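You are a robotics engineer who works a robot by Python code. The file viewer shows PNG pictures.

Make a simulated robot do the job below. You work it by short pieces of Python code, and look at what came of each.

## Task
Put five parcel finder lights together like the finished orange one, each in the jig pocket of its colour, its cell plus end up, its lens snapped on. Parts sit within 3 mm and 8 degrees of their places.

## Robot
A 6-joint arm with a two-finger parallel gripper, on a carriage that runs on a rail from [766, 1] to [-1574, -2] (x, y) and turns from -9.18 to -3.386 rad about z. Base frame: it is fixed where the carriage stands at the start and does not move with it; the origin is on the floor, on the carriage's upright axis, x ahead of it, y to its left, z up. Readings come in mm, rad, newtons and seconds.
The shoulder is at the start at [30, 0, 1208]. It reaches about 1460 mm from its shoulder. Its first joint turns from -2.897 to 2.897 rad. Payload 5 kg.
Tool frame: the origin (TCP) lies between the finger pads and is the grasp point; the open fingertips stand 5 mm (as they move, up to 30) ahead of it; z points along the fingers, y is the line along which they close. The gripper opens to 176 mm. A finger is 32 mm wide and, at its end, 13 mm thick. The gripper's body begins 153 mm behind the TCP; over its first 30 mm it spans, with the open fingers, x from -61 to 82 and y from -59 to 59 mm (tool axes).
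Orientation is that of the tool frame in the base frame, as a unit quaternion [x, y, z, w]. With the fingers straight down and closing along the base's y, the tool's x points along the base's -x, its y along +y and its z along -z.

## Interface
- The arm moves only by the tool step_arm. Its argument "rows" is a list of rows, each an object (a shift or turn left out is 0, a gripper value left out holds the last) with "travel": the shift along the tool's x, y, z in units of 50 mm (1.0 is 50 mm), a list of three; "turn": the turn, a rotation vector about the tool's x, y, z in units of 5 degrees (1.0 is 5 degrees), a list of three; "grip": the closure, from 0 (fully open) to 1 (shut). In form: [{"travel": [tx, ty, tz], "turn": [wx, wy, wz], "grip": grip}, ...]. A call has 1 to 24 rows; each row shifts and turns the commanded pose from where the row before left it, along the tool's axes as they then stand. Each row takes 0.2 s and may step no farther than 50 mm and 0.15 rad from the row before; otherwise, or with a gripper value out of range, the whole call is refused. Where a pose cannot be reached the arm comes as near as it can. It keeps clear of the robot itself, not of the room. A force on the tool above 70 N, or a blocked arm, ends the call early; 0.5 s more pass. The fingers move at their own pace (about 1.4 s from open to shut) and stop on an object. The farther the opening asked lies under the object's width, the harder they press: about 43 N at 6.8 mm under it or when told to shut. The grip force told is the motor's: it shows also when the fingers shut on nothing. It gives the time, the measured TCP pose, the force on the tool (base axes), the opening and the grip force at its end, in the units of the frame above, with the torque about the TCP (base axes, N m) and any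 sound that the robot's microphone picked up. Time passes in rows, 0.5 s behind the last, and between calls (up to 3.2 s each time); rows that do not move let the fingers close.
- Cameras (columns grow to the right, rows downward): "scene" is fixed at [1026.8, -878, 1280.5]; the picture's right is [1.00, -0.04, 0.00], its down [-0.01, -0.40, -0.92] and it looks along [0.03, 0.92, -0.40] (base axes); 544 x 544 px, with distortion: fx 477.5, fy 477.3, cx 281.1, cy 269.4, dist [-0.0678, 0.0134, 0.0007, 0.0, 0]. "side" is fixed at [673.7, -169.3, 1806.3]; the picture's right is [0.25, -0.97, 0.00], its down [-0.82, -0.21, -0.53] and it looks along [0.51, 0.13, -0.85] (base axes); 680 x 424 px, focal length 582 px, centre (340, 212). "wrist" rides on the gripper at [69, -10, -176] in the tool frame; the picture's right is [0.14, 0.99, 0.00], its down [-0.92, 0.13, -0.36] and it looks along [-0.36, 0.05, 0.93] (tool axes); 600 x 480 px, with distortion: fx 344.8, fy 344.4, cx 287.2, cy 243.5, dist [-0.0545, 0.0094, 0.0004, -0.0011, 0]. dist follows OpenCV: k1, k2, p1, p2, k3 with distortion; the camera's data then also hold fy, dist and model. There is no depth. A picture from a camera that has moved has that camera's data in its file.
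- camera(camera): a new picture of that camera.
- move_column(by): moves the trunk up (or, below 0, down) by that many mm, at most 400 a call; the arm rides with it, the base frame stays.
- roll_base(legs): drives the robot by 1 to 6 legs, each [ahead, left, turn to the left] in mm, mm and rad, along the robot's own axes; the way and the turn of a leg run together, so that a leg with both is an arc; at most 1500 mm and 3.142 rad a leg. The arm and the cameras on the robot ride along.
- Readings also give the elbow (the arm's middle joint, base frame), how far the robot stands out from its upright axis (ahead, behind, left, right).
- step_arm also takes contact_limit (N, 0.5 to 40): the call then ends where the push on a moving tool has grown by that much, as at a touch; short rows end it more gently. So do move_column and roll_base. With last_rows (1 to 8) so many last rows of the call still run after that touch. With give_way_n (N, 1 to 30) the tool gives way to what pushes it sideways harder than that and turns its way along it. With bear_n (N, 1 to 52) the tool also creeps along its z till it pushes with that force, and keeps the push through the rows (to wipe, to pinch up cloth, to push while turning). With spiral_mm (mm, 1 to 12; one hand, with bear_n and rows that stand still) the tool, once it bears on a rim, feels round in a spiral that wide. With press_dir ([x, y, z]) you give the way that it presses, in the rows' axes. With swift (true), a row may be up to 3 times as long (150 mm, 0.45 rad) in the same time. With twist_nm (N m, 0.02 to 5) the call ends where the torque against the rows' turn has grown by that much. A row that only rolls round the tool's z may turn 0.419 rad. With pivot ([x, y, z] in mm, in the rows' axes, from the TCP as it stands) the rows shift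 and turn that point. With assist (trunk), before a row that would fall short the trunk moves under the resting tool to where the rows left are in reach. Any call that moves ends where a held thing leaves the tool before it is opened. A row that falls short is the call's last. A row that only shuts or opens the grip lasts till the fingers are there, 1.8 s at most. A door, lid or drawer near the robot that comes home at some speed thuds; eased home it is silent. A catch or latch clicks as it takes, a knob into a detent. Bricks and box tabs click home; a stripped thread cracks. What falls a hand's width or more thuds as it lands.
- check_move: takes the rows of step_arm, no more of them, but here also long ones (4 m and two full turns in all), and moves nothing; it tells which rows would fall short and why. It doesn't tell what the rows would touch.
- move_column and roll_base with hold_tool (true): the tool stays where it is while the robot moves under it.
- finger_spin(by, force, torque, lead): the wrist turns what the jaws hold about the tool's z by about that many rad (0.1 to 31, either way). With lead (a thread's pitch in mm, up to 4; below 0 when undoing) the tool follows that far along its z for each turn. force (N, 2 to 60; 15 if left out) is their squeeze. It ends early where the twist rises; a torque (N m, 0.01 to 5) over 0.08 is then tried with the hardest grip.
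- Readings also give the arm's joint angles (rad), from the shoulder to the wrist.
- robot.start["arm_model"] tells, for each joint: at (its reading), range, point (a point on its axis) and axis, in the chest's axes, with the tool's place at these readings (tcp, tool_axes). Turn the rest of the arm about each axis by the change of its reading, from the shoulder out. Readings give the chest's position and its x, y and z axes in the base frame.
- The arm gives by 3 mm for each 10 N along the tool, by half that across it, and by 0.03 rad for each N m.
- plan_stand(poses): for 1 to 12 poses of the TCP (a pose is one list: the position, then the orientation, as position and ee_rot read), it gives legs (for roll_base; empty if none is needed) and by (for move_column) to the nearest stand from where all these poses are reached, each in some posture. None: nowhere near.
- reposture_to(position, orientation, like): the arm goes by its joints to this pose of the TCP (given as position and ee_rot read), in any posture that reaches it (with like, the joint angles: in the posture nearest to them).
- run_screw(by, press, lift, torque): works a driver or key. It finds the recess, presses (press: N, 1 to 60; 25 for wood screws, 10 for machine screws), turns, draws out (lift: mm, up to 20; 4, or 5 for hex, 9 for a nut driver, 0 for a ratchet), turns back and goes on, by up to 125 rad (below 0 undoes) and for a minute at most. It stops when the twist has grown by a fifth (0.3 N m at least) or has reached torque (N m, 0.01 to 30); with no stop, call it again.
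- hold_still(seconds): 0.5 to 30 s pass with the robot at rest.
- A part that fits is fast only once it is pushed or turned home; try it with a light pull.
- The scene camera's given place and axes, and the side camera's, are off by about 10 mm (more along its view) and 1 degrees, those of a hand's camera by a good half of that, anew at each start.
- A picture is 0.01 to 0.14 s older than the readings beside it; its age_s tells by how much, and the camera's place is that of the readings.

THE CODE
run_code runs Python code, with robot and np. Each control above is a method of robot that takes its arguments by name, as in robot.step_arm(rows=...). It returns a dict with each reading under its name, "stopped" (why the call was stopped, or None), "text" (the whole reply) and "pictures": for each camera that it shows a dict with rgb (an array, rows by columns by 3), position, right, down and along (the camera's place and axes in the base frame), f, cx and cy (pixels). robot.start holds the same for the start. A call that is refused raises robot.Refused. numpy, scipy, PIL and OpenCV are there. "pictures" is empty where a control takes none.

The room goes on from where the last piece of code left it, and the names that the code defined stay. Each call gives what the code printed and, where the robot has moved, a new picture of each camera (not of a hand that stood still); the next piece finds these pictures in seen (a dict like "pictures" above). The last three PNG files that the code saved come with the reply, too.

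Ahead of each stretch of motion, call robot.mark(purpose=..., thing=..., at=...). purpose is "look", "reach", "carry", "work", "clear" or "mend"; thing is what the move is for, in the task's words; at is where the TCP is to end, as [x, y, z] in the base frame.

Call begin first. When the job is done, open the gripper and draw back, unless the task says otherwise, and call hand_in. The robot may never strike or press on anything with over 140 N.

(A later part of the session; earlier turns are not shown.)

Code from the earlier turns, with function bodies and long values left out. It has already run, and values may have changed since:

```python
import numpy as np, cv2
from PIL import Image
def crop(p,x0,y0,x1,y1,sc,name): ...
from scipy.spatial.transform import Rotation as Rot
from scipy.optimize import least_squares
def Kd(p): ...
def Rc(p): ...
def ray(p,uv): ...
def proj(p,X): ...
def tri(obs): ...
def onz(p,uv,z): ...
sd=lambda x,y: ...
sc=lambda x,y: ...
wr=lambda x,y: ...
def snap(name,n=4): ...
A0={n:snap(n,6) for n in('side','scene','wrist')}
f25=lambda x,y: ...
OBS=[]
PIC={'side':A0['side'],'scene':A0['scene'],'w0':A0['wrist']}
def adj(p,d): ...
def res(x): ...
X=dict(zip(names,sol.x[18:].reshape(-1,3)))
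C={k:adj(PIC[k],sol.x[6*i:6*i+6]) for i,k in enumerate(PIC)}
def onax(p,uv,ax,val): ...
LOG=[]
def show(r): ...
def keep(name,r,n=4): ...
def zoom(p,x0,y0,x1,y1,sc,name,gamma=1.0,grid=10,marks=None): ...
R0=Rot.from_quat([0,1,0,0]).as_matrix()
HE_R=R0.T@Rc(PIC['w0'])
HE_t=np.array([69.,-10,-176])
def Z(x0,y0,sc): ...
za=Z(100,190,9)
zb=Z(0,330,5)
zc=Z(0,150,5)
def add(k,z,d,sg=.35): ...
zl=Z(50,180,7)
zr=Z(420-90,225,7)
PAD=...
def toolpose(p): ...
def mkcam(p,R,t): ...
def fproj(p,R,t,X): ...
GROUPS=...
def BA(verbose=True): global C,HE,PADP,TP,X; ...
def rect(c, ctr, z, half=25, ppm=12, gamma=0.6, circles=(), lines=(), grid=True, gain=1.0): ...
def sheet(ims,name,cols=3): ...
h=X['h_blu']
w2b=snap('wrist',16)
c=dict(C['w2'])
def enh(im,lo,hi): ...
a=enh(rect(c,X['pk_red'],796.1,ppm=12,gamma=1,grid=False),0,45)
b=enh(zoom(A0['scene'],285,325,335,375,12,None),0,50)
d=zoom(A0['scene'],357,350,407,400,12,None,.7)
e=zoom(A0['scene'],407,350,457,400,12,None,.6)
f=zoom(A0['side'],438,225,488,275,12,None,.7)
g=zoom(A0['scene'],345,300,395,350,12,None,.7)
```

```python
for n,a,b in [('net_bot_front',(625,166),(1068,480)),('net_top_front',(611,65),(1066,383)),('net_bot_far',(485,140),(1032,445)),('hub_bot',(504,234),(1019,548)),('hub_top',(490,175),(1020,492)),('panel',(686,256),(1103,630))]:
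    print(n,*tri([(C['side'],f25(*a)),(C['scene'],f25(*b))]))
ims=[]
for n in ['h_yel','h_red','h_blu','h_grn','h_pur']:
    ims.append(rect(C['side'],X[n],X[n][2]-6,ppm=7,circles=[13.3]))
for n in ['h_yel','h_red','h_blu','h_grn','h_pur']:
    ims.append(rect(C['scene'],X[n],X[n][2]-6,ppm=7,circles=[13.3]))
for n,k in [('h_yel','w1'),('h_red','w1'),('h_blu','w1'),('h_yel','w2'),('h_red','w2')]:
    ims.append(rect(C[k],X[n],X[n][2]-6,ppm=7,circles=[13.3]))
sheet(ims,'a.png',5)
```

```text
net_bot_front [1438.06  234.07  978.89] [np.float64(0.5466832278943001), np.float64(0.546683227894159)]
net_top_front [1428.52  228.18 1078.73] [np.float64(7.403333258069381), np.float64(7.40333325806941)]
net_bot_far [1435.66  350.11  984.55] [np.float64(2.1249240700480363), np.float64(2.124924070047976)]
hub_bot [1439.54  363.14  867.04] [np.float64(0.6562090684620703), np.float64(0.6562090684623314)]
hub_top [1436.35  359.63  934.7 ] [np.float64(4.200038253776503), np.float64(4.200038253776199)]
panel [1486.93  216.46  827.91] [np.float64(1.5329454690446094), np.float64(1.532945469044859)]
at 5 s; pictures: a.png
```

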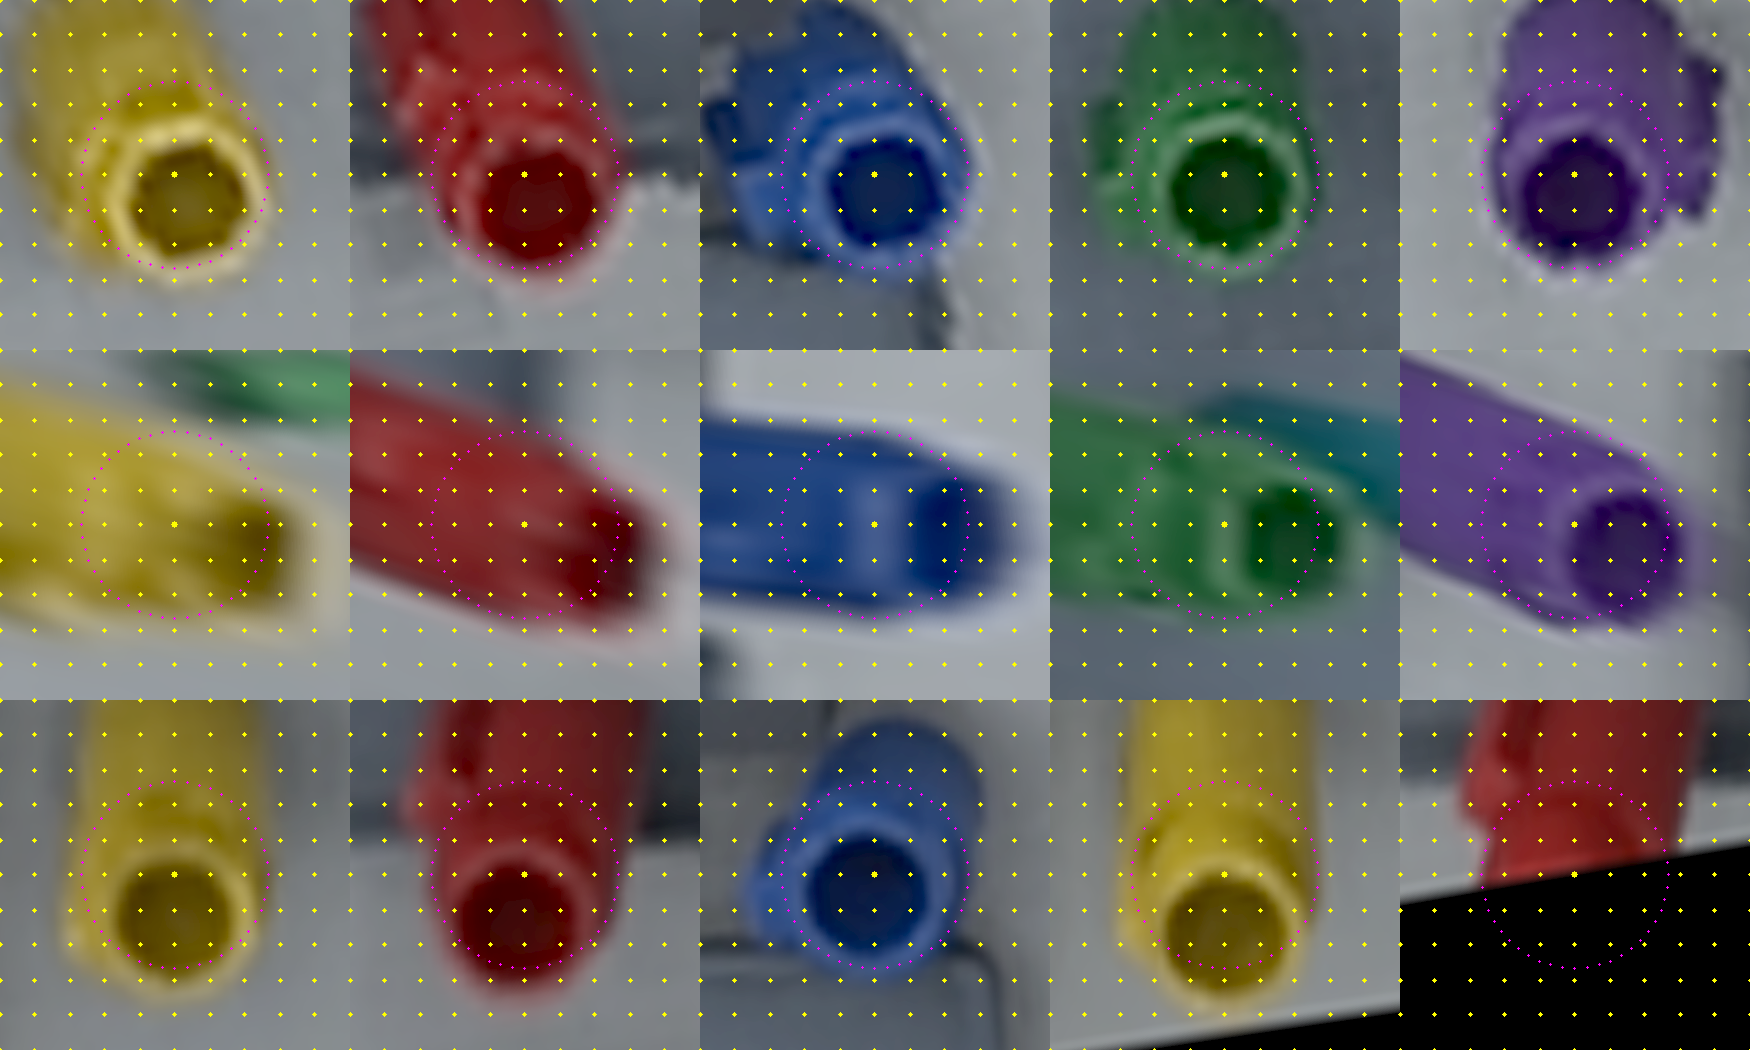

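```python
from scipy.spatial.transform import Slerp
def TR(yaw=0,tilt=0):
    # yaw: turn about base z (tool -x points to this bearing); tilt>0 leans the hand's body toward the tool's +x (camera side)
    return Rot.from_euler('z',yaw,degrees=True).as_matrix()@R0@Rot.from_euler('y',-tilt,degrees=True).as_matrix()
print(TR(0,10)[:,2])
def gw2g(w): return float(np.clip(1-w/176.,0,1))
def rows_from(poses,p,R):
    rows=[]
    for q,Rn,g in poses:
        row={'travel':[float(t) for t in R.T@(q-p)/50],'turn':[float(t) for t in np.degrees(Rot.from_matrix(R.T@Rn).as_rotvec())/5]}
        if g is not None: row['grip']=float(g)
        rows.append(row);p,R=q,Rn
    return rows
def path(p0,Ra,wps,Rb=None,rot=(0,1),blend=25,v=42,w=.14,g=None,gspan=(0,.6),g0=None,v0=10,v1=8,acc=14):
    P=[np.array(p0,float)]+[np.array(t,float) for t in wps];D=[P[0]]
    for i in range(1,len(P)-1):
        a,b,c=P[i-1],P[i],P[i+1];la,lc=np.linalg.norm(b-a),np.linalg.norm(c-b)
        s0=b+(a-b)/la*min(blend,la*.5);s1=b+(c-b)/lc*min(blend,lc*.5)
        D+=[(1-t)**2*s0+2*t*(1-t)*b+t*t*s1 for t in np.linspace(0,1,12)]
    D.append(P[-1]);D=np.array(D);S=np.r_[0,np.cumsum(np.linalg.norm(np.diff(D,axis=0),axis=1)+1e-9)];L=S[-1]
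    s_=np.linspace(0,L,600);Q=np.c_[[np.interp(s_,S,D[:,i]) for i in range(3)]].T
    Rb=Ra if Rb is None else Rb;rv=Rot.from_matrix(Rb@Ra.T).as_rotvec()
    a0,a1=[(t*L if 0<=t<=1 else (t if t>0 else L+t)) for t in rot]
    f=np.clip((s_-a0)/max(a1-a0,1e-6),0,1)
    vv=np.minimum(v,np.minimum(np.sqrt(v0**2*.25+2*acc*s_),np.sqrt(v1**2*.25+2*acc*.7*(L-s_))))
    dt=np.maximum(np.diff(s_)/((vv[1:]+vv[:-1])/2),np.diff(f)*np.linalg.norm(rv)/w);T=np.r_[0,np.cumsum(dt)];n=int(np.ceil(T[-1]))
    out=[]
    for i in range(1,n+1):
        t=T[-1]*i/n;q=np.array([np.interp(t,T,Q[:,j]) for j in range(3)]);ff=np.interp(t,T,f)
        gg=None
        if g is not None:
            u=np.clip((i/n-gspan[0])/(gspan[1]-gspan[0]),0,1);gg=g if g0 is None else g0+(g-g0)*u
            if u<=0: gg=None
        out.append((q,Rot.from_rotvec(rv*ff).as_matrix()@Ra,gg))
    return out
CMD=[np.array([1051.5,220.2,913.0]),TR(-0.17)]
def meas(r): return np.array(r['position'],float),Rot.from_quat(r['ee_rot']).as_matrix()
def brief(r):
    p,R=meas(r)
    extra={k:r[k] for k in r if k not in('text','pictures','chest axes','stands out','position','ee_rot','time','elbow','robot x, y, heading','chest position','joint angles','trunk travel left (down, up)','moment')}
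    print('t',r['time'],'pos',p,'err',p-CMD[0],'rot err(deg)',np.degrees(Rot.from_matrix(R@CMD[1].T).as_rotvec()),extra,'M',r['moment'],'trunk',r['trunk travel left (down, up)'][0])
def run(poses,**kw):
    global LAST
    assert len(poses)<=24,len(poses)
    r=robot.step_arm(rows=rows_from(poses,*CMD),**kw);LAST=r
    CMD[0],CMD[1]=poses[-1][0].copy(),poses[-1][1].copy();brief(r);LOG.append((CMD[0].copy(),CMD[1].copy(),{k:r[k] for k in r if k!='pictures'}))
    return r
tgt=np.array([1156.7,155.1,868])
ps=path(*CMD,[tgt],TR(-76),g=gw2g(46),g0=0,gspan=(0,.8))
print(len(ps)); print(robot.check_move(rows=rows_from(ps,*CMD))['text'])
robot.mark(purpose='reach',thing='blue housing',at=tgt.tolist())
r=run(ps); print(r['text'])
p=keep('w3',r)
Image.fromarray(p['rgb']).resize((1500,1200),Image.LANCZOS).save('a.png')
```

```text
[ 0.17  0.   -0.98]
11
every row is in reach
t 7.9 pos [1155.6  154.3  866.6] err [-1.1 -0.8 -1.4] rot err(deg) [-0.02  0.16 -0.03] {'stopped': None, 'wrist_force': [-0.3, 1.3, -0.5], 'grip_width': 45.9, 'grip_force': 0.1, "joints allow a turn about the tool's z of": [1.396, -4.538]} M [-0.06, 0.04, 0.0] trunk -45.0
time: 7.9
position: [1155.6, 154.3, 866.6]
ee_rot: [0.616, 0.788, -0.001, -0.001]
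wrist_force: [-0.3, 1.3, -0.5]
moment: [-0.06, 0.04, 0.0]
grip_width: 45.9
grip_force: 0.1
joint angles: [-0.23, 0.613, 0.0, 1.998, -0.002, 0.532, 1.555]
elbow: [887.3, 92.9, 1585.9]
joints allow a turn about the tool's z of: [1.396, -4.538]
trunk travel left (down, up): [-45.0, 305.0]
robot x, y, heading: [459.0, -0.9, -0.004]
stands out: [766.0, 2263.0, 351.0, 247.0]
chest position: [458.4, -0.0, 1077.5]
chest axes: [[1.0, -0.0023, -0.0001], [0.0023, 1.0, -0.0001], [0.0001, 0.0001, 1.0]]
at 8 s; pictures: scene, wrist, side, a.png
```

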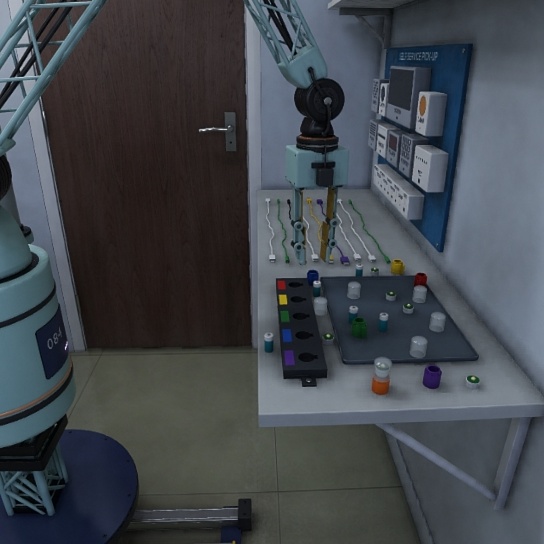

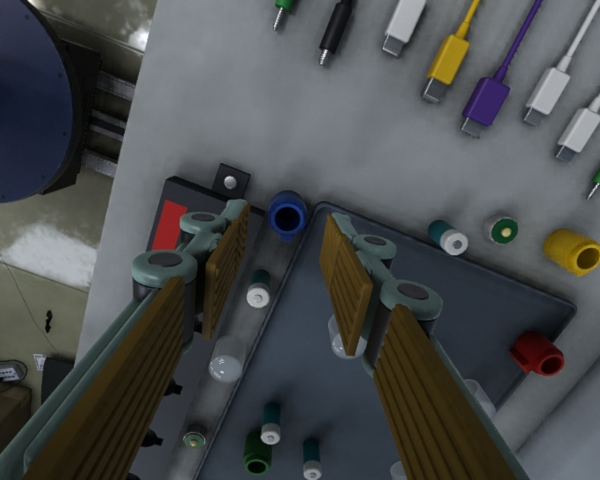

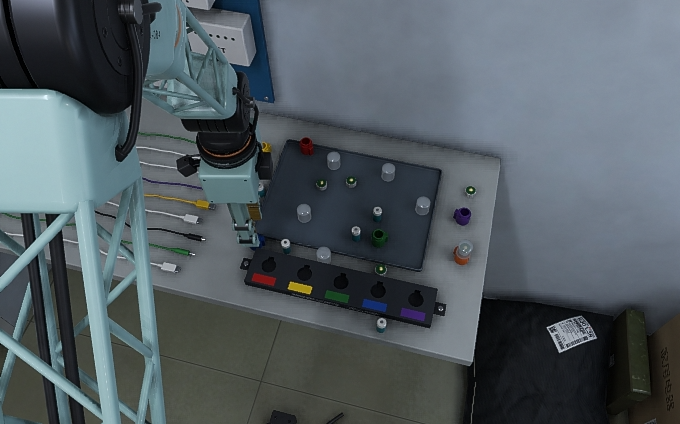

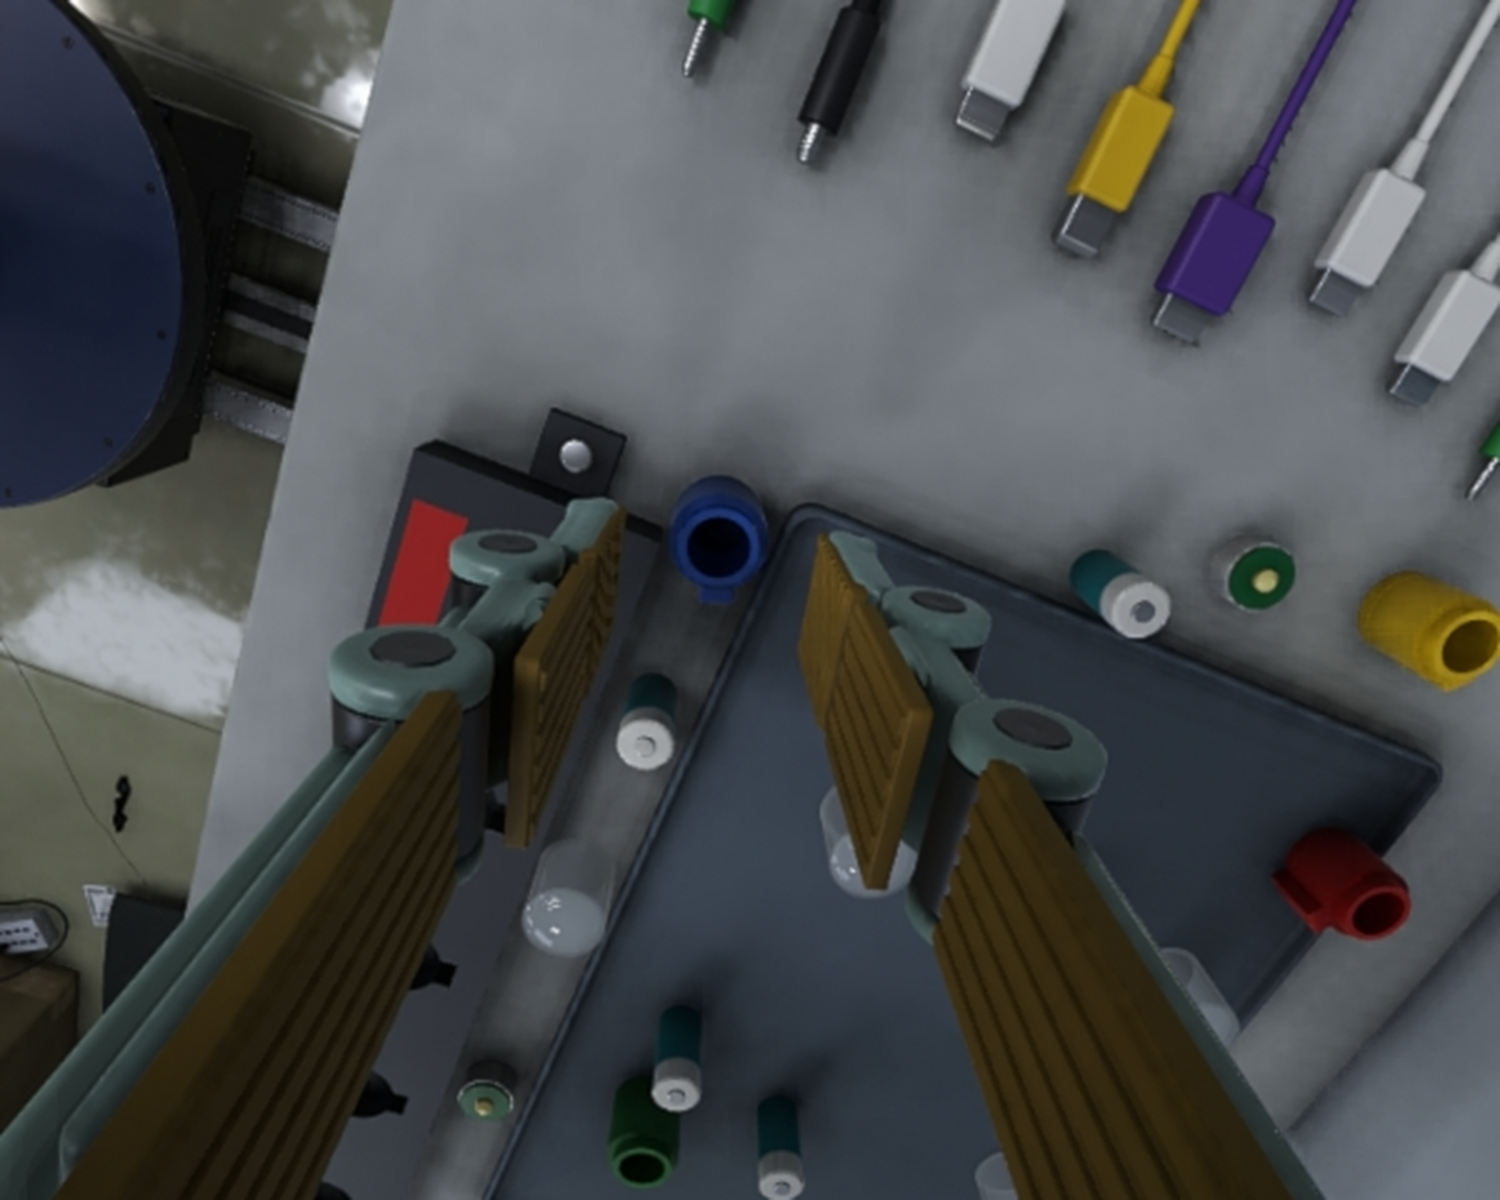

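```python
zoom(PIC['w3'],150,160,360,330,7,'a.png',.6)
zoom(PIC['w3'],420,200,600,390,7,'b.png',.7)
zoom(PIC['w3'],150,330,350,480,7,'c.png',.6)
```

```text
at 8 s; pictures: a.png, b.png, c.png
```

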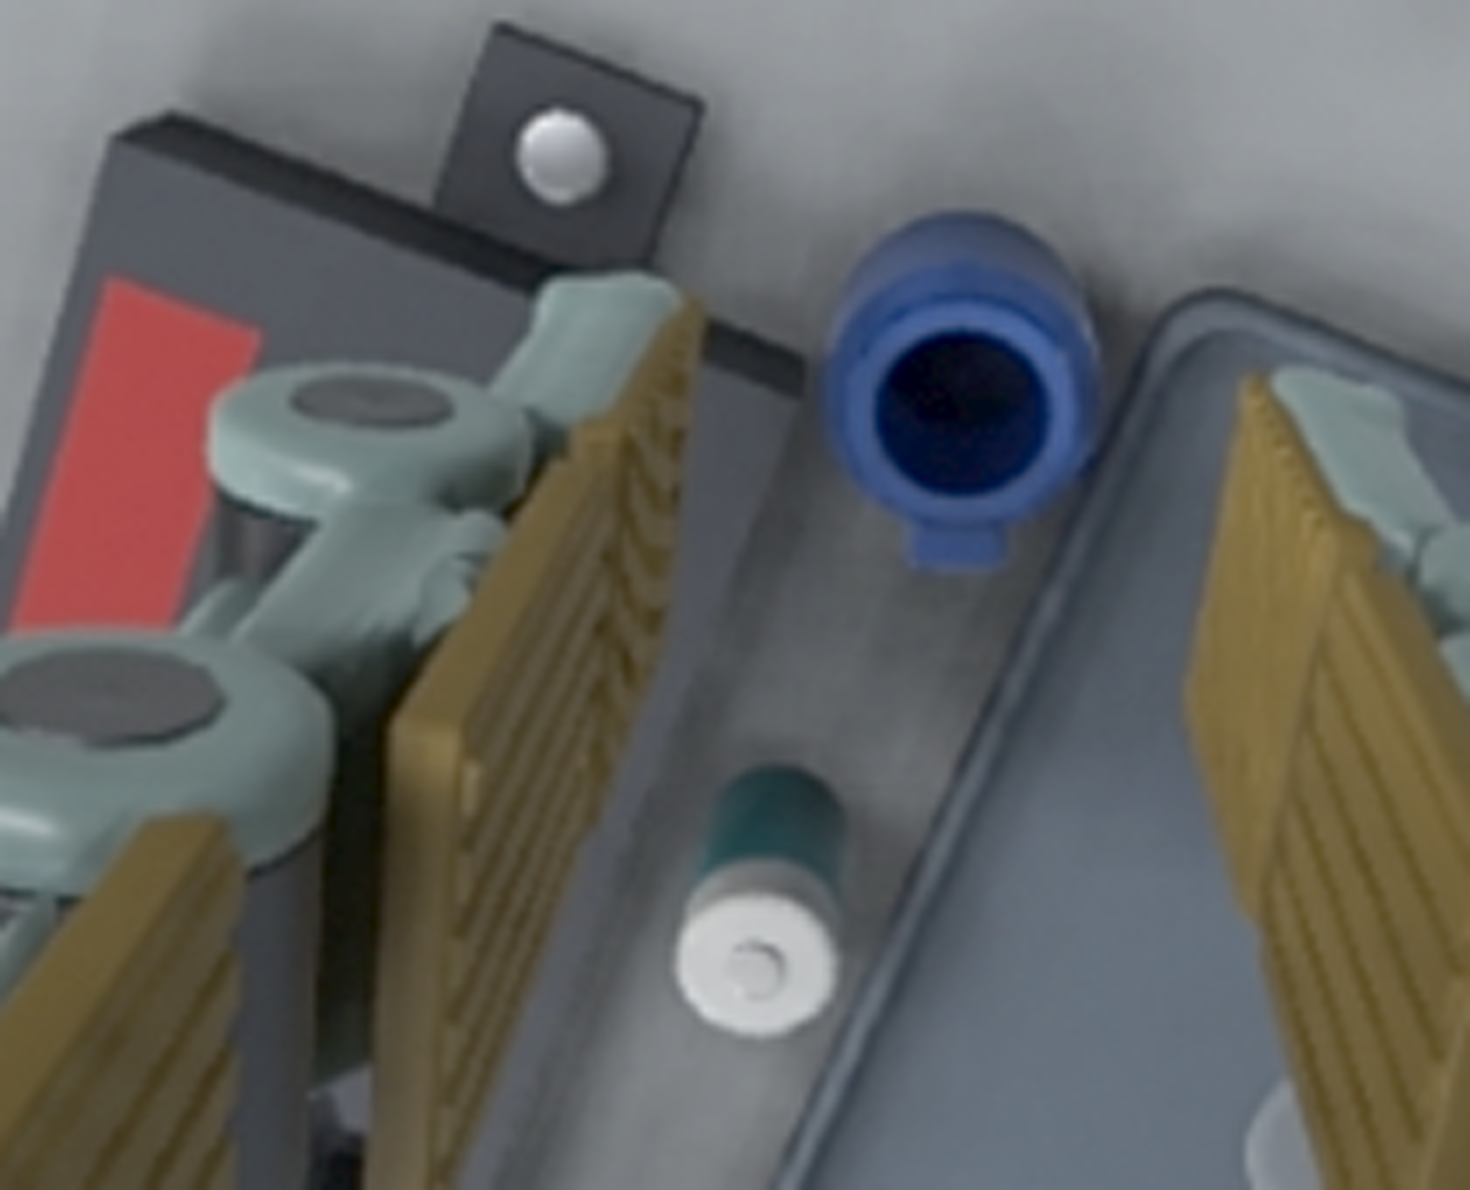

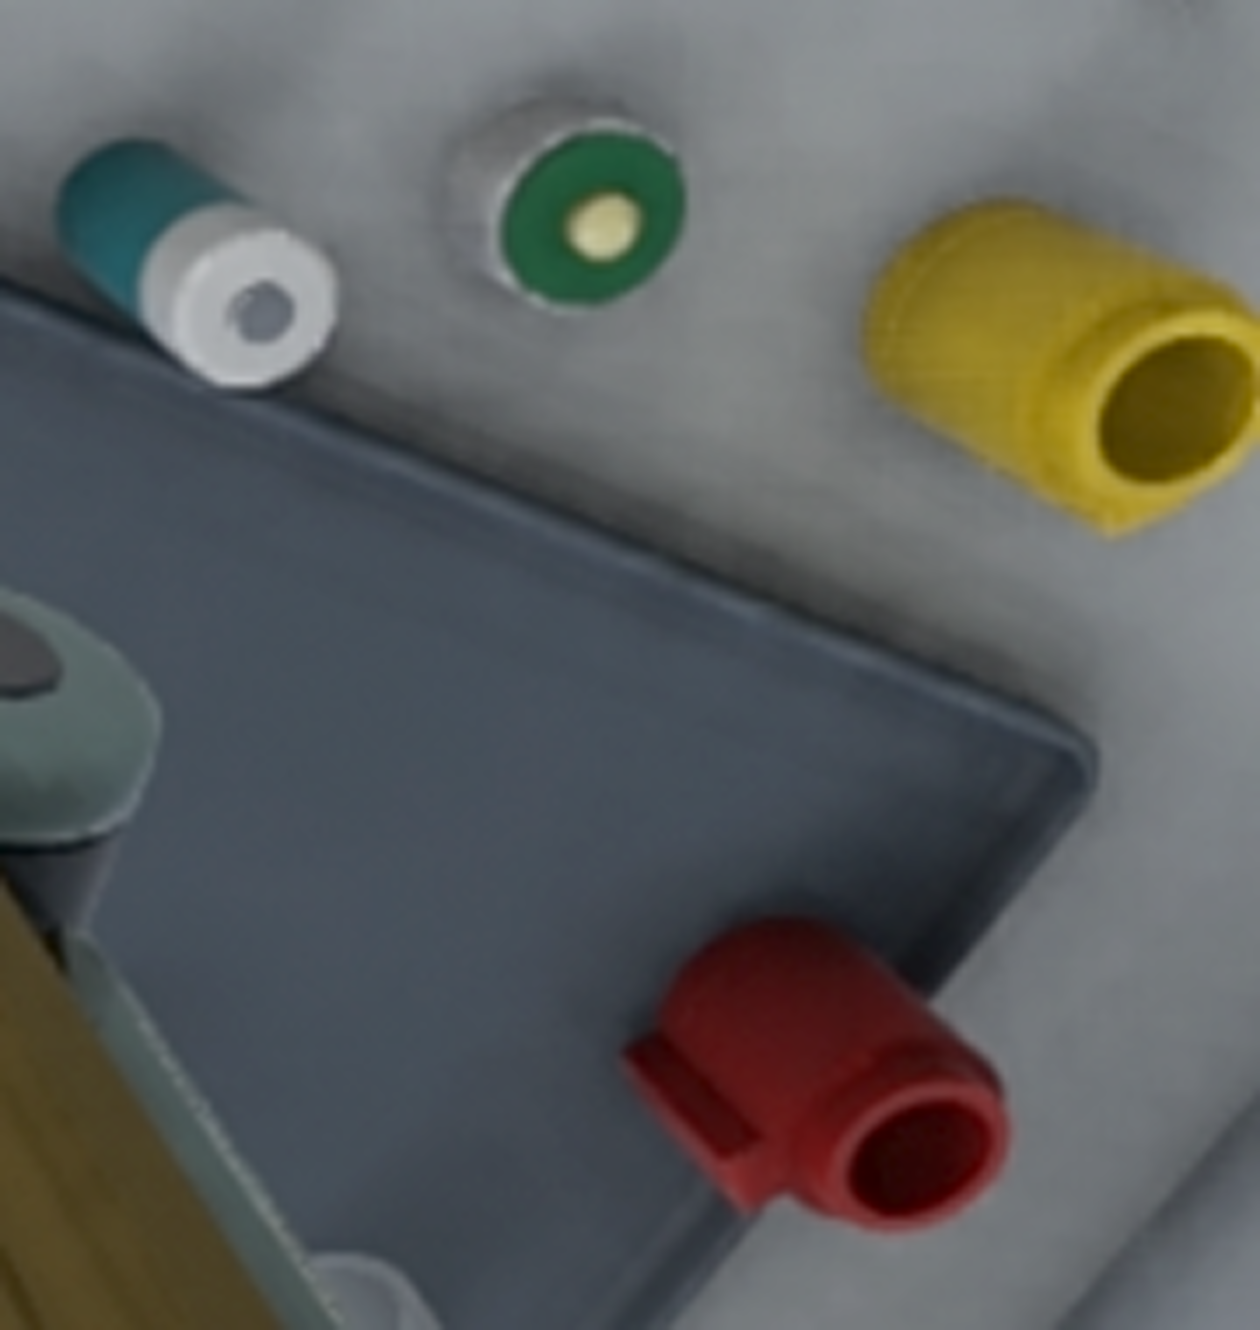

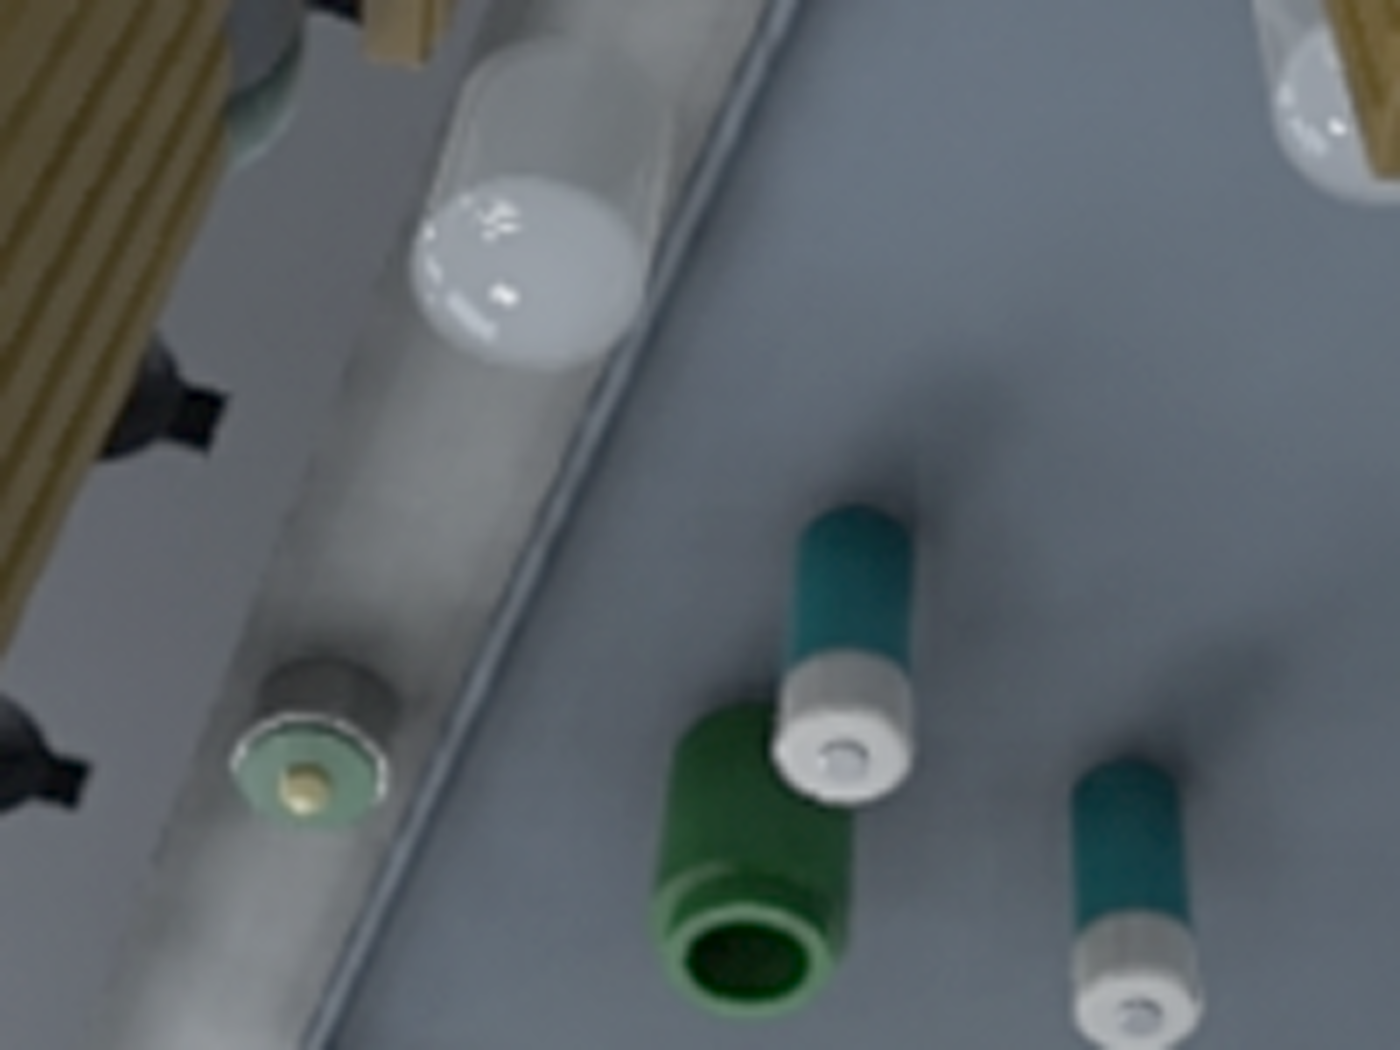

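```python
za=Z(150,160,7);zb=Z(420,200,7);zc=Z(150,330,7)
add('w3',za,{'scrL':(562,156),'h_blu':(962,413),'c2':(755,971),'Lr1':(108,274),'Lr2':(262,331),'jigNL':(113,138),'jigNLb':(172,113),'tab1':(497,27),'tab2':(705,107)})
add('w3',zb,{'c1':(263,312),'b1':(604,227),'h_yel':(1177,410),'h_red':(920,1158)})
add('w3',zc,{'l5':(527,272),'b4':(305,788),'c3':(842,761),'c4':(1139,1018),'h_grn':(747,962)})
add('w2',Z(100,190,9),{'jigNL':(884,153),'jigNLb':(924,116),'tab1':(1122,426),'tab2':(1105,630)},.5)
add('w1',Z(0,150,5),{'tab1':(1208,271),'tab2':(1201,355)},.6)
BA()
toolcam=mkcam(PIC['w0'],*HE)
for uv,y in [(za(703,303),-23),(za(1243,376),23),(za(1185,700),23)]:
    o,v=ray(toolcam,uv); print([ (o+v*(z-o[2])/v[2]) for z in (24,28,32)])
```

```text
cost 40.549572703425646 n 216 HE [-1.69  1.1   6.31 -0.03  0.59 -0.12] sd [0.62 0.43 1.66 0.1  0.09 0.08] pad [15.64 88.83  4.79 40.84]
side [-9.4   9.67  1.77  0.6   0.52  0.16] rms 0.31 worst tFR [-0.33  1.6 ]
scene [ 5.18  8.47 -0.98 -0.87 -0.2  -0.62] rms 0.25 worst tFR [ 0.84 -0.55]
w0 [ 0.02  0.1  -0.03  0.01  0.01  0.03] rms 0.31 worst scrL [0.4  0.84]
w1 [ 0.57 -0.    0.16  0.03 -0.03  0.  ] rms 0.11 worst tab2 [-0.25  0.24]
w2 [-0.73 -0.22 -0.04 -0.03 -0.    0.02] rms 0.16 worst tab1 [-0.48  0.04]
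w3 [ 0.1   0.06 -0.09 -0.02  0.01 -0.04] rms 0.10 worst c1 [-0.25  0.03]
Lr0 [1072.09   88.04  797.63] [0.63 0.65 1.9 ]
Lr1 [1071.93  132.99  797.57] [0.58 0.53 1.87]
Lr2 [1088.46  133.15  797.77] [0.59 0.53 1.88]
Lr3 [1088.5    88.39  797.69] [0.65 0.66 1.9 ]
b1 [1317.96  203.71  791.8 ] [1.09 0.66 2.  ]
b2 [1322.82   63.39  796.22] [1.1  0.85 1.99]
b3 [1344.73    4.5   796.35] [1.15 1.   1.99]
b4 [1159.05  -99.92  791.77] [0.77 1.17 1.97]
b5 [1383.74 -243.36  791.73] [1.53 1.77 2.01]
c1 [1274.27  183.76  812.5 ] [0.95 0.6  1.93]
c2 [1159.19   90.69  812.76] [0.66 0.66 1.9 ]
c3 [1217.91  -36.39  816.49] [0.81 1.04 1.96]
c4 [1272.72  -67.41  816.39] [0.93 1.11 1.97]
c5 [1046.04 -125.24  812.48] [0.9  1.21 1.92]
h_blu [1156.51  155.19  809.91] [0.65 0.53 1.93]
h_grn [1221.07  -80.83  813.4 ] [0.84 1.16 1.97]
h_pur [1314.27 -238.11  809.94] [1.34 1.68 1.97]
h_red [1407.89  121.84  813.43] [1.35 0.82 2.01]
h_yel [1375.39  211.83  809.93] [1.29 0.72 1.97]
jigFR_top [1141.63 -212.2   795.84] [1.68 2.26 2.99]
jigNL [1068.24  145.9   795.45] [0.61 0.58 2.05]
jigNLb [1068.92  145.73  778.14] [0.62 0.59 2.13]
jigNR_top [1069.63 -211.6   796.53] [1.77 2.21 3.02]
l1 [1383.05   52.91  811.54] [1.25 0.92 1.97]
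l2 [1382.46  -66.62  811.66] [1.28 1.21 1.97]
l3 [1317.35 -152.38  811.7 ] [1.28 1.48 1.98]
l4 [1240.87   78.02  811.58] [0.89 0.74 1.95]
l5 [1157.8    15.03  807.77] [0.69 0.97 1.98]
matFR [1423.48 -174.64  785.32] [2.58 2.58 3.29]
matNL [1179.28  168.21  786.98] [2.14 2.65 3.69]
matNR [1177.86 -176.26  784.75] [1.8  2.29 3.1 ]
or [1224.62 -247.49  834.61] [1.87 2.31 2.88]
panBR [1480.39  230.5   844.13] [3.27 3.15 3.75]
pk_blu [1109.98 -105.19  797.27] [0.78 1.15 1.92]
pk_grn [1110.36  -33.15  797.27] [0.87 1.06 1.94]
pk_pur [1110.14 -177.2   797.18] [0.96 1.34 1.94]
pk_red [1109.64  110.52  797.32] [0.66 0.61 1.94]
pk_yel [1109.9    38.92  797.33] [0.72 0.79 1.94]
scrL [1109.93  158.33  784.08] [0.61 0.53 2.01]
scrR [1109.77 -225.17  783.27] [1.04 1.59 2.16]
tFR [1485.86 -295.79  775.19] [2.99 2.75 3.36]
tNR [1026.95 -297.16  775.85] [1.58 2.28 2.95]
tab1 [1098.79  167.88  779.94] [0.61 0.55 2.12]
tab2 [1121.93  168.08  779.96] [0.63 0.56 2.17]
[array([ 16.52, -23.11,  24.  ]), array([ 15.47, -23.41,  28.  ]), array([ 14.42, -23.7 ,  32.  ])]
[array([16.67, 21.99, 24.  ]), array([15.63, 22.62, 28.  ]), array([14.58, 23.26, 32.  ])]
[array([-12.94,  22.29,  24.  ]), array([-14.6 ,  22.94,  28.  ]), array([-16.26,  23.58,  32.  ])]
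at 8 s; pictures: none, as the robot has not moved
```

```python
from scipy.ndimage import map_coordinates, gaussian_filter1d
def samp(c,P):
    sh=P.shape[:-1];uv=fproj(c,Rc(c),c['position'],P.reshape(-1,3))
    im=(c['rgb'].astype(float)/255)**c.get('gam',1.0)*255
    return np.stack([map_coordinates(im[...,i],[uv[:,1],uv[:,0]],order=3,mode='nearest') for i in range(3)],-1).reshape(*sh,3)
def fitcirc(c,ctr,z,r,arcs=((0,360),),pol=0,win=1.5,fixr=False,it=3,wt=None):
    ctr=np.array(ctr[:2],float);th=np.radians(np.concatenate([np.arange(a,b,4) for a,b in arcs]));U=np.c_[np.cos(th),np.sin(th)]
    for k in range(it):
        d=np.arange(-win-.6,win+.61,.1);P=np.concatenate([ctr+U[:,None]*(r+d)[None,:,None],np.full((len(th),len(d),1),z)],-1)
        I=samp(c,P);G=gaussian_filter1d(I,2.5,axis=1,order=1)
        S=np.linalg.norm(G,axis=2) if pol==0 else pol*(G@np.array(wt if wt is not None else [1,1,1.]))
        S[:,:6]=-1e9;S[:,-6:]=-1e9;j=S.argmax(1);ok=(j>6)&(j<len(d)-7);i=np.arange(len(th));jj=np.clip(j,7,len(d)-8)
        a,b,cc=S[i,jj-1],S[i,jj],S[i,jj+1];e=d[jj]+.1*.5*(a-cc)/np.minimum(a-2*b+cc,-1e-9)
        E=(ctr+U*(r+e)[:,None])[ok]
        f=lambda x:np.linalg.norm(E-x[:2],axis=1)-(r if fixr else x[2])
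        s_=least_squares(f,np.r_[ctr,r],loss='cauchy',f_scale=.15);ctr=s_.x[:2]
        if not fixr:r=s_.x[2]
        win=max(win*.7,.8)
    return ctr,r,float(np.median(np.abs(s_.fun))),float(ok.mean())
def ribl(ctr,ang,r0=13,r1=18.7,hw=4.6):
    u=np.array([np.cos(np.radians(ang)),np.sin(np.radians(ang))]);v=np.array([-u[1],u[0]]);c=np.array(ctr[:2])
    return [(c+r0*u+hw*v,c+r1*u+hw*v),(c+r1*u+hw*v,c+r1*u-hw*v),(c+r1*u-hw*v,c+r0*u-hw*v)]
c=C['w3'];h=X['h_blu']
print(fitcirc(c,h,809.9,8.5,pol=1));print(fitcirc(C['w2'],h,809.9,8.5,pol=1))
print('bottom',fitcirc(c,h,777.6,13.2,arcs=[(40,170)],pol=1))
print('pocket',fitcirc(C['w2'],X['pk_red'],797.3,14,arcs=[(30,330)],pol=1))
print('cell',fitcirc(c,X['c2'],811.3,8.3,arcs=[(-170,20)],pol=-1))
sheet([rect(c,h,803.5,ppm=12,circles=[13.3],lines=ribl(h,-70)),rect(C['w2'],h,803.5,ppm=12,circles=[13.3],lines=ribl(h,-70)),rect(c,h,777.6,ppm=12,circles=[13.3]),
rect(c,X['h_red'],807,ppm=12,circles=[13.3],lines=ribl(X['h_red'],-130)),rect(c,X['h_red'],781,ppm=12,circles=[13.3],lines=ribl(X['h_red'],-130)),rect(c,X['h_yel'],803.5,ppm=12,circles=[13.3],lines=ribl(X['h_yel'],-48))],'a.png')
```

```text
(array([1156.59,  155.08]), np.float64(8.661707613431652), 0.03987936056237018, 1.0)
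(array([1156.67,  155.02]), np.float64(8.671649803606309), 0.046172310922544035, 1.0)
bottom (array([1156.68,  154.67]), np.float64(13.826023087045012), 0.05469301940703364, 0.9696969696969697)
pocket (array([1110.29,  110.41]), np.float64(14.349332614217746), 0.0636289805813055, 0.9866666666666667)
cell (array([1159.05,   90.63]), np.float64(8.362859846819264), 0.06289700395833453, 1.0)
at 8 s; pictures: a.png
```

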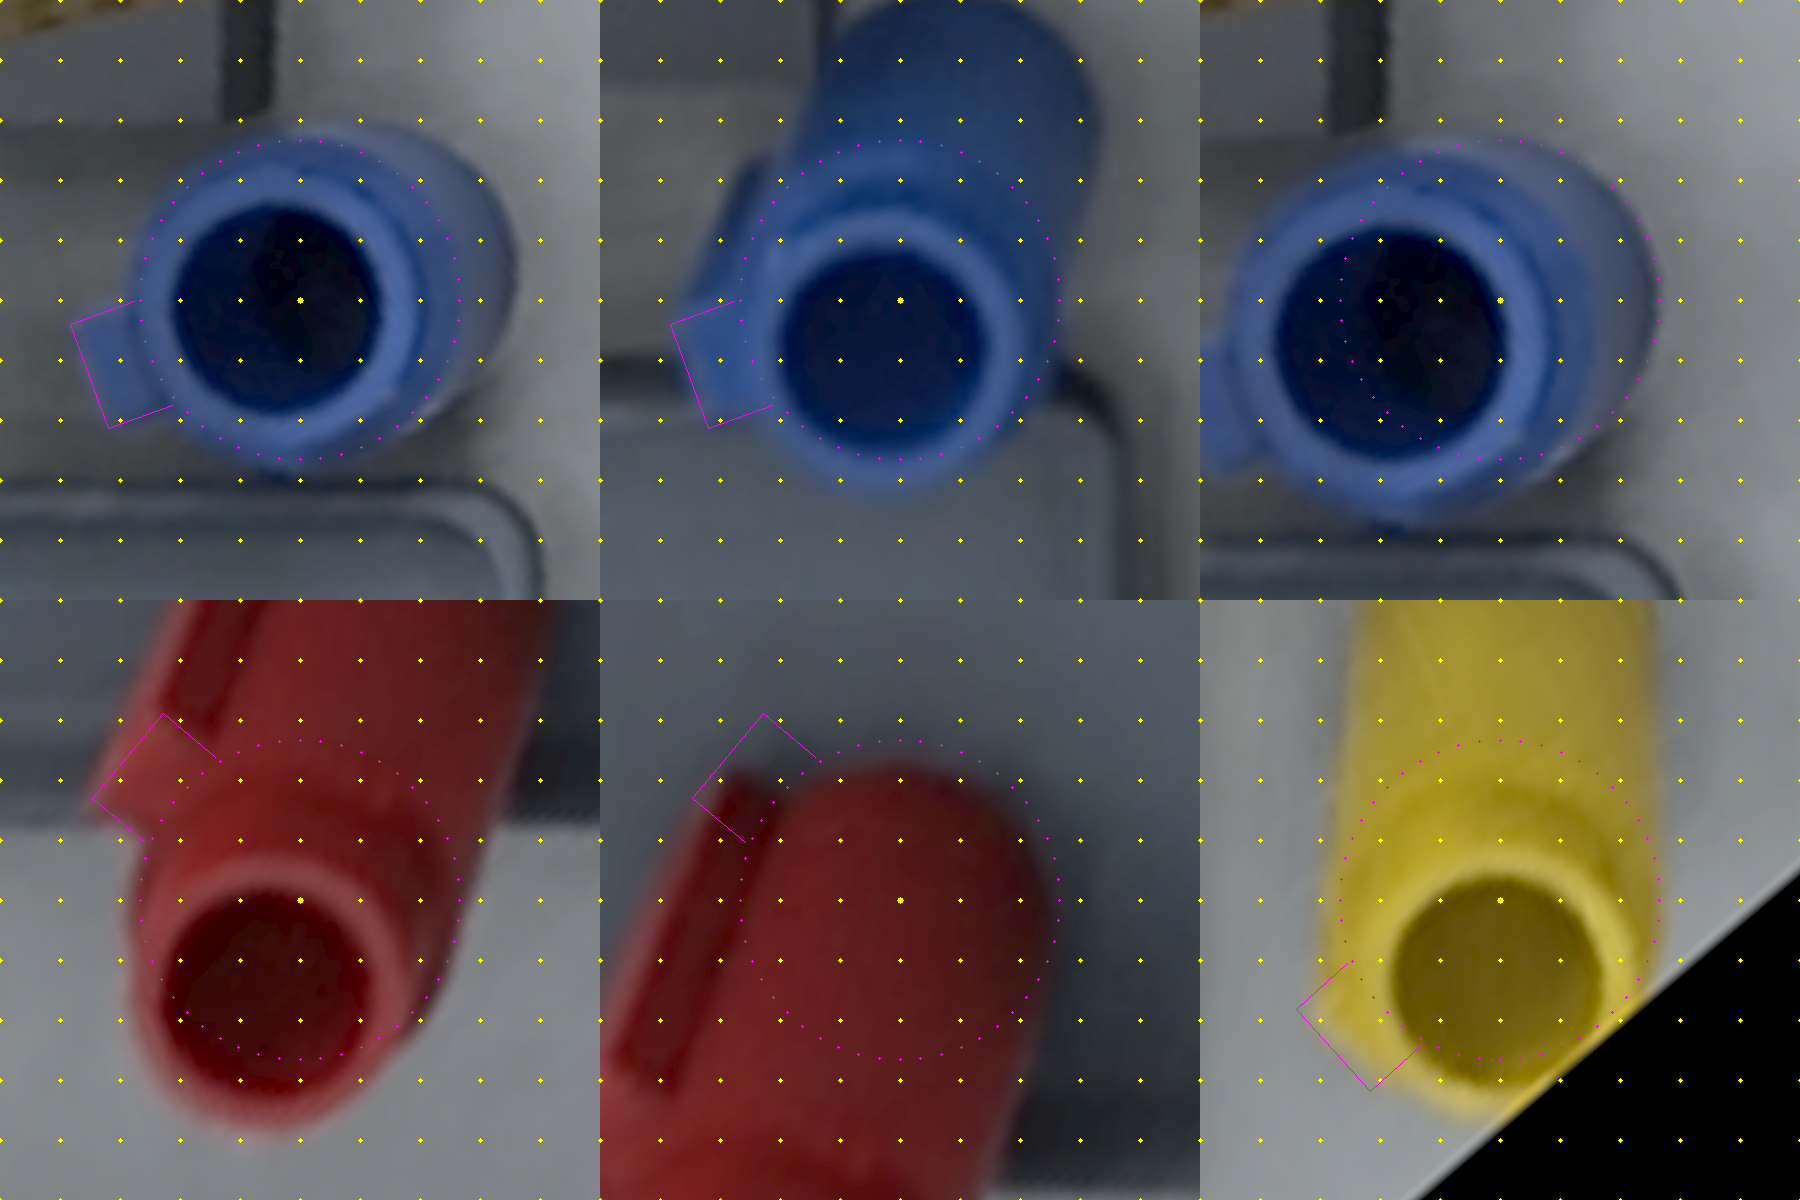

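```python
print(TP['w3'][1]-CMD[0],np.degrees(Rot.from_matrix(TP['w3'][0]@CMD[1].T).as_rotvec()))
CMD[0]=TP['w3'][1].copy()
tgt=np.array([1156.6,155.1,829.0])
robot.mark(purpose='reach',thing='blue housing',at=tgt.tolist())
ps=path(*CMD,[tgt+[0,0,22],tgt],TR(-72),rot=(0,.5),blend=8,v=6,v0=5,v1=3,g=gw2g(38),g0=gw2g(46))
r=run(ps,contact_limit=4)
p=keep('w4',r)
zoom(p,170,150,400,340,6,'a.png',.6);
```

```text
[-0.62 -0.53 -1.15] [-0.03  0.08 -0.06]
t 9.9 pos [1158.9  154.3  828.1] err [ 2.3 -0.8 -0.9] rot err(deg) [-0.19  0.13 -0.02] {'stopped': None, 'wrist_force': [-0.6, -0.3, 0.7], 'grip_width': 37.8, 'grip_force': 0.5, "joints allow a turn about the tool's z of": [1.396, -4.363]} M [0.0, 0.03, 0.02] trunk -45.0
at 10 s; pictures: scene, wrist, side, a.png
```

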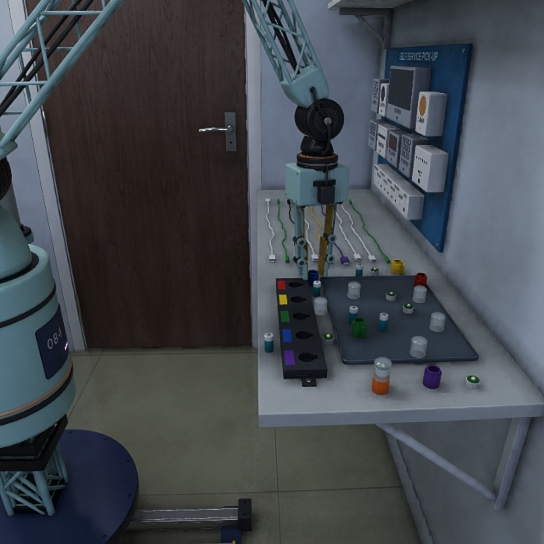

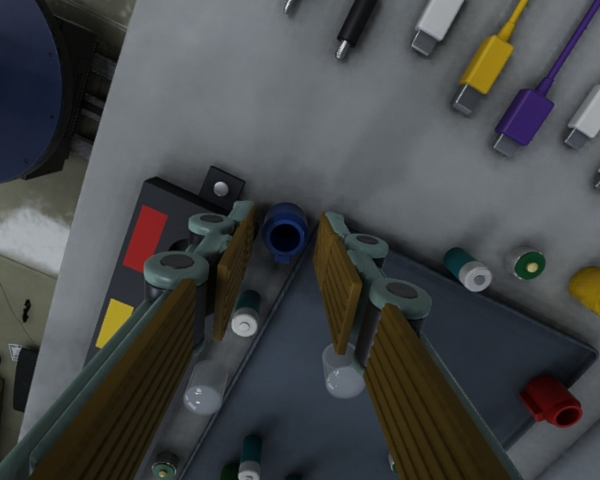

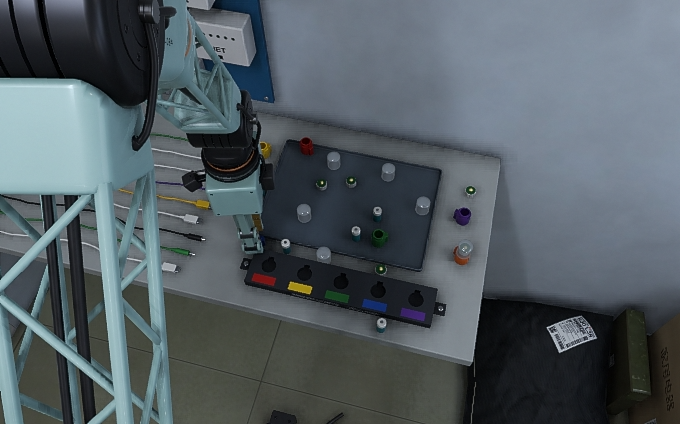

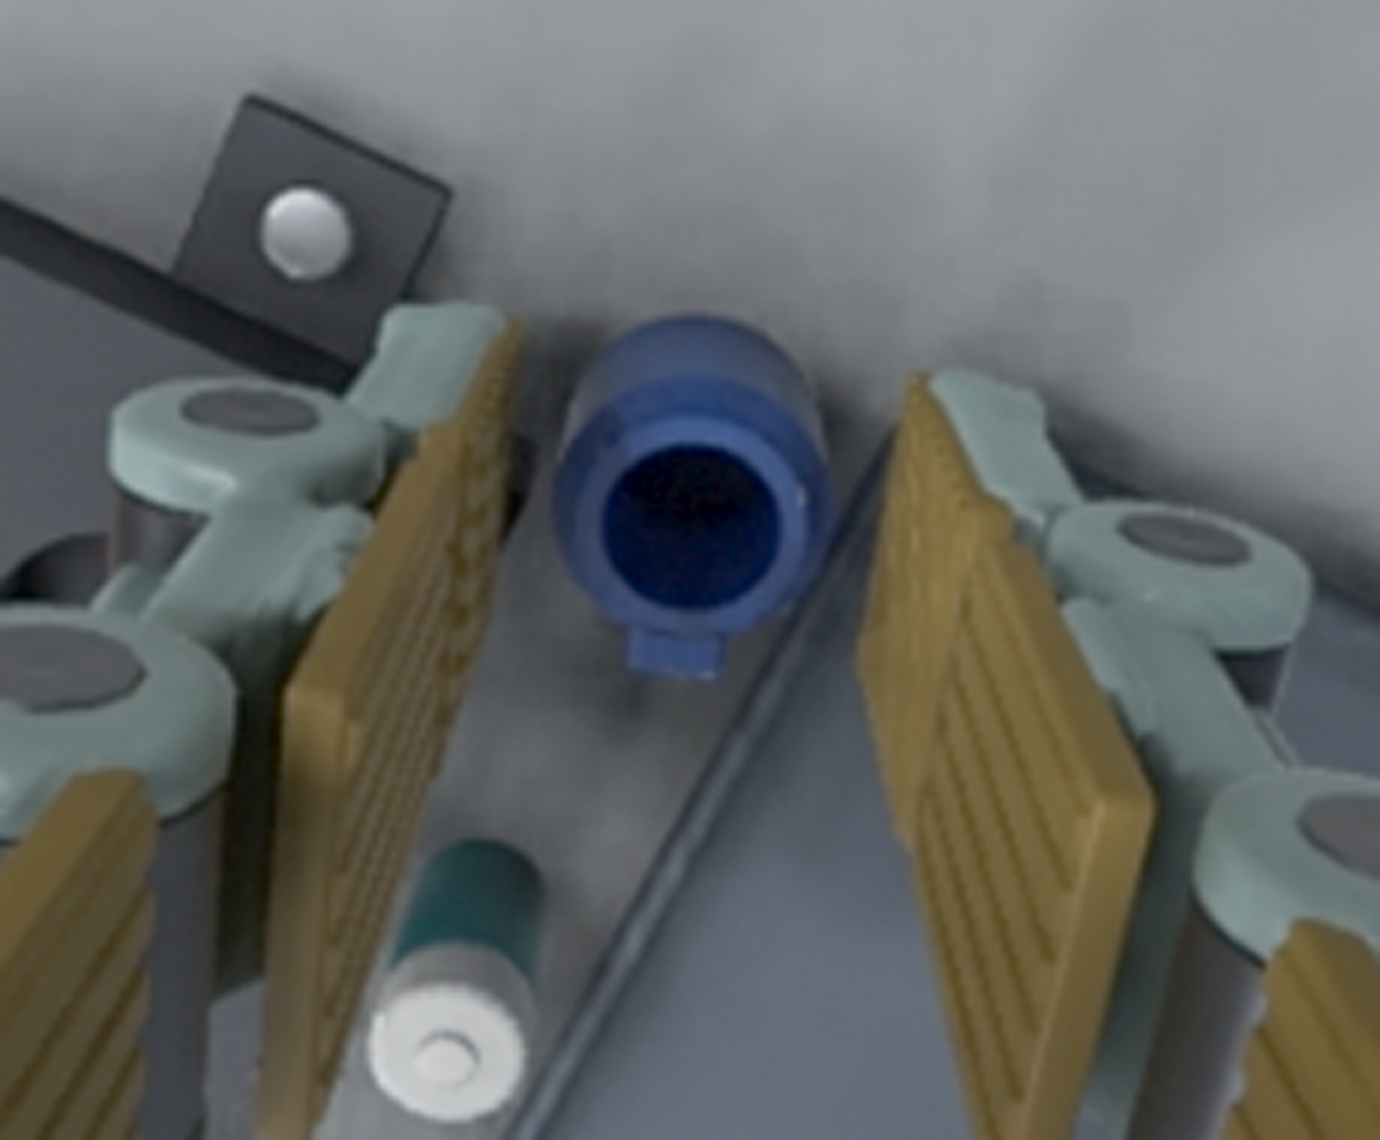

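```python
def wcam(p,Rt=None,t=None):
    if Rt is None: Rt,t=toolpose(p)
    c=mkcam(p,Rt@HE[0],t+Rt@HE[1]);c['Rt']=Rt;c['t']=t;return c
c=wcam(PIC['w4']);print(c['t'],PIC['w4']['tcp'])
f=fitcirc(c,X['h_blu'],809.9,8.67,pol=1,win=2.5);print(f,c['Rt'].T@(np.r_[f[0],809.9]-c['t']))
za=Z(170,150,6)
add('w4',za,{'scrL':(306,234),'tab1':(248,98),'tab2':(452,194),'c2':(447,1061)})
OBS.append(('w4','h_blu',fproj(c,Rc(c),c['position'],np.r_[f[0],809.9])[0],.2))
zoom(PIC['w4'],420,220,600,440,6,'a.png',.7);zoom(PIC['w4'],80,165,200,370,6,'b.png',.7);
```

```text
[1158.67  155.19  828.42] [1158.9  154.3  828.1]
(array([1158.01,  155.17]), np.float64(8.722037161909498), 0.04011678997747925, 1.0) [ 0.22 -0.6  18.52]
at 10 s; pictures: a.png, b.png
```

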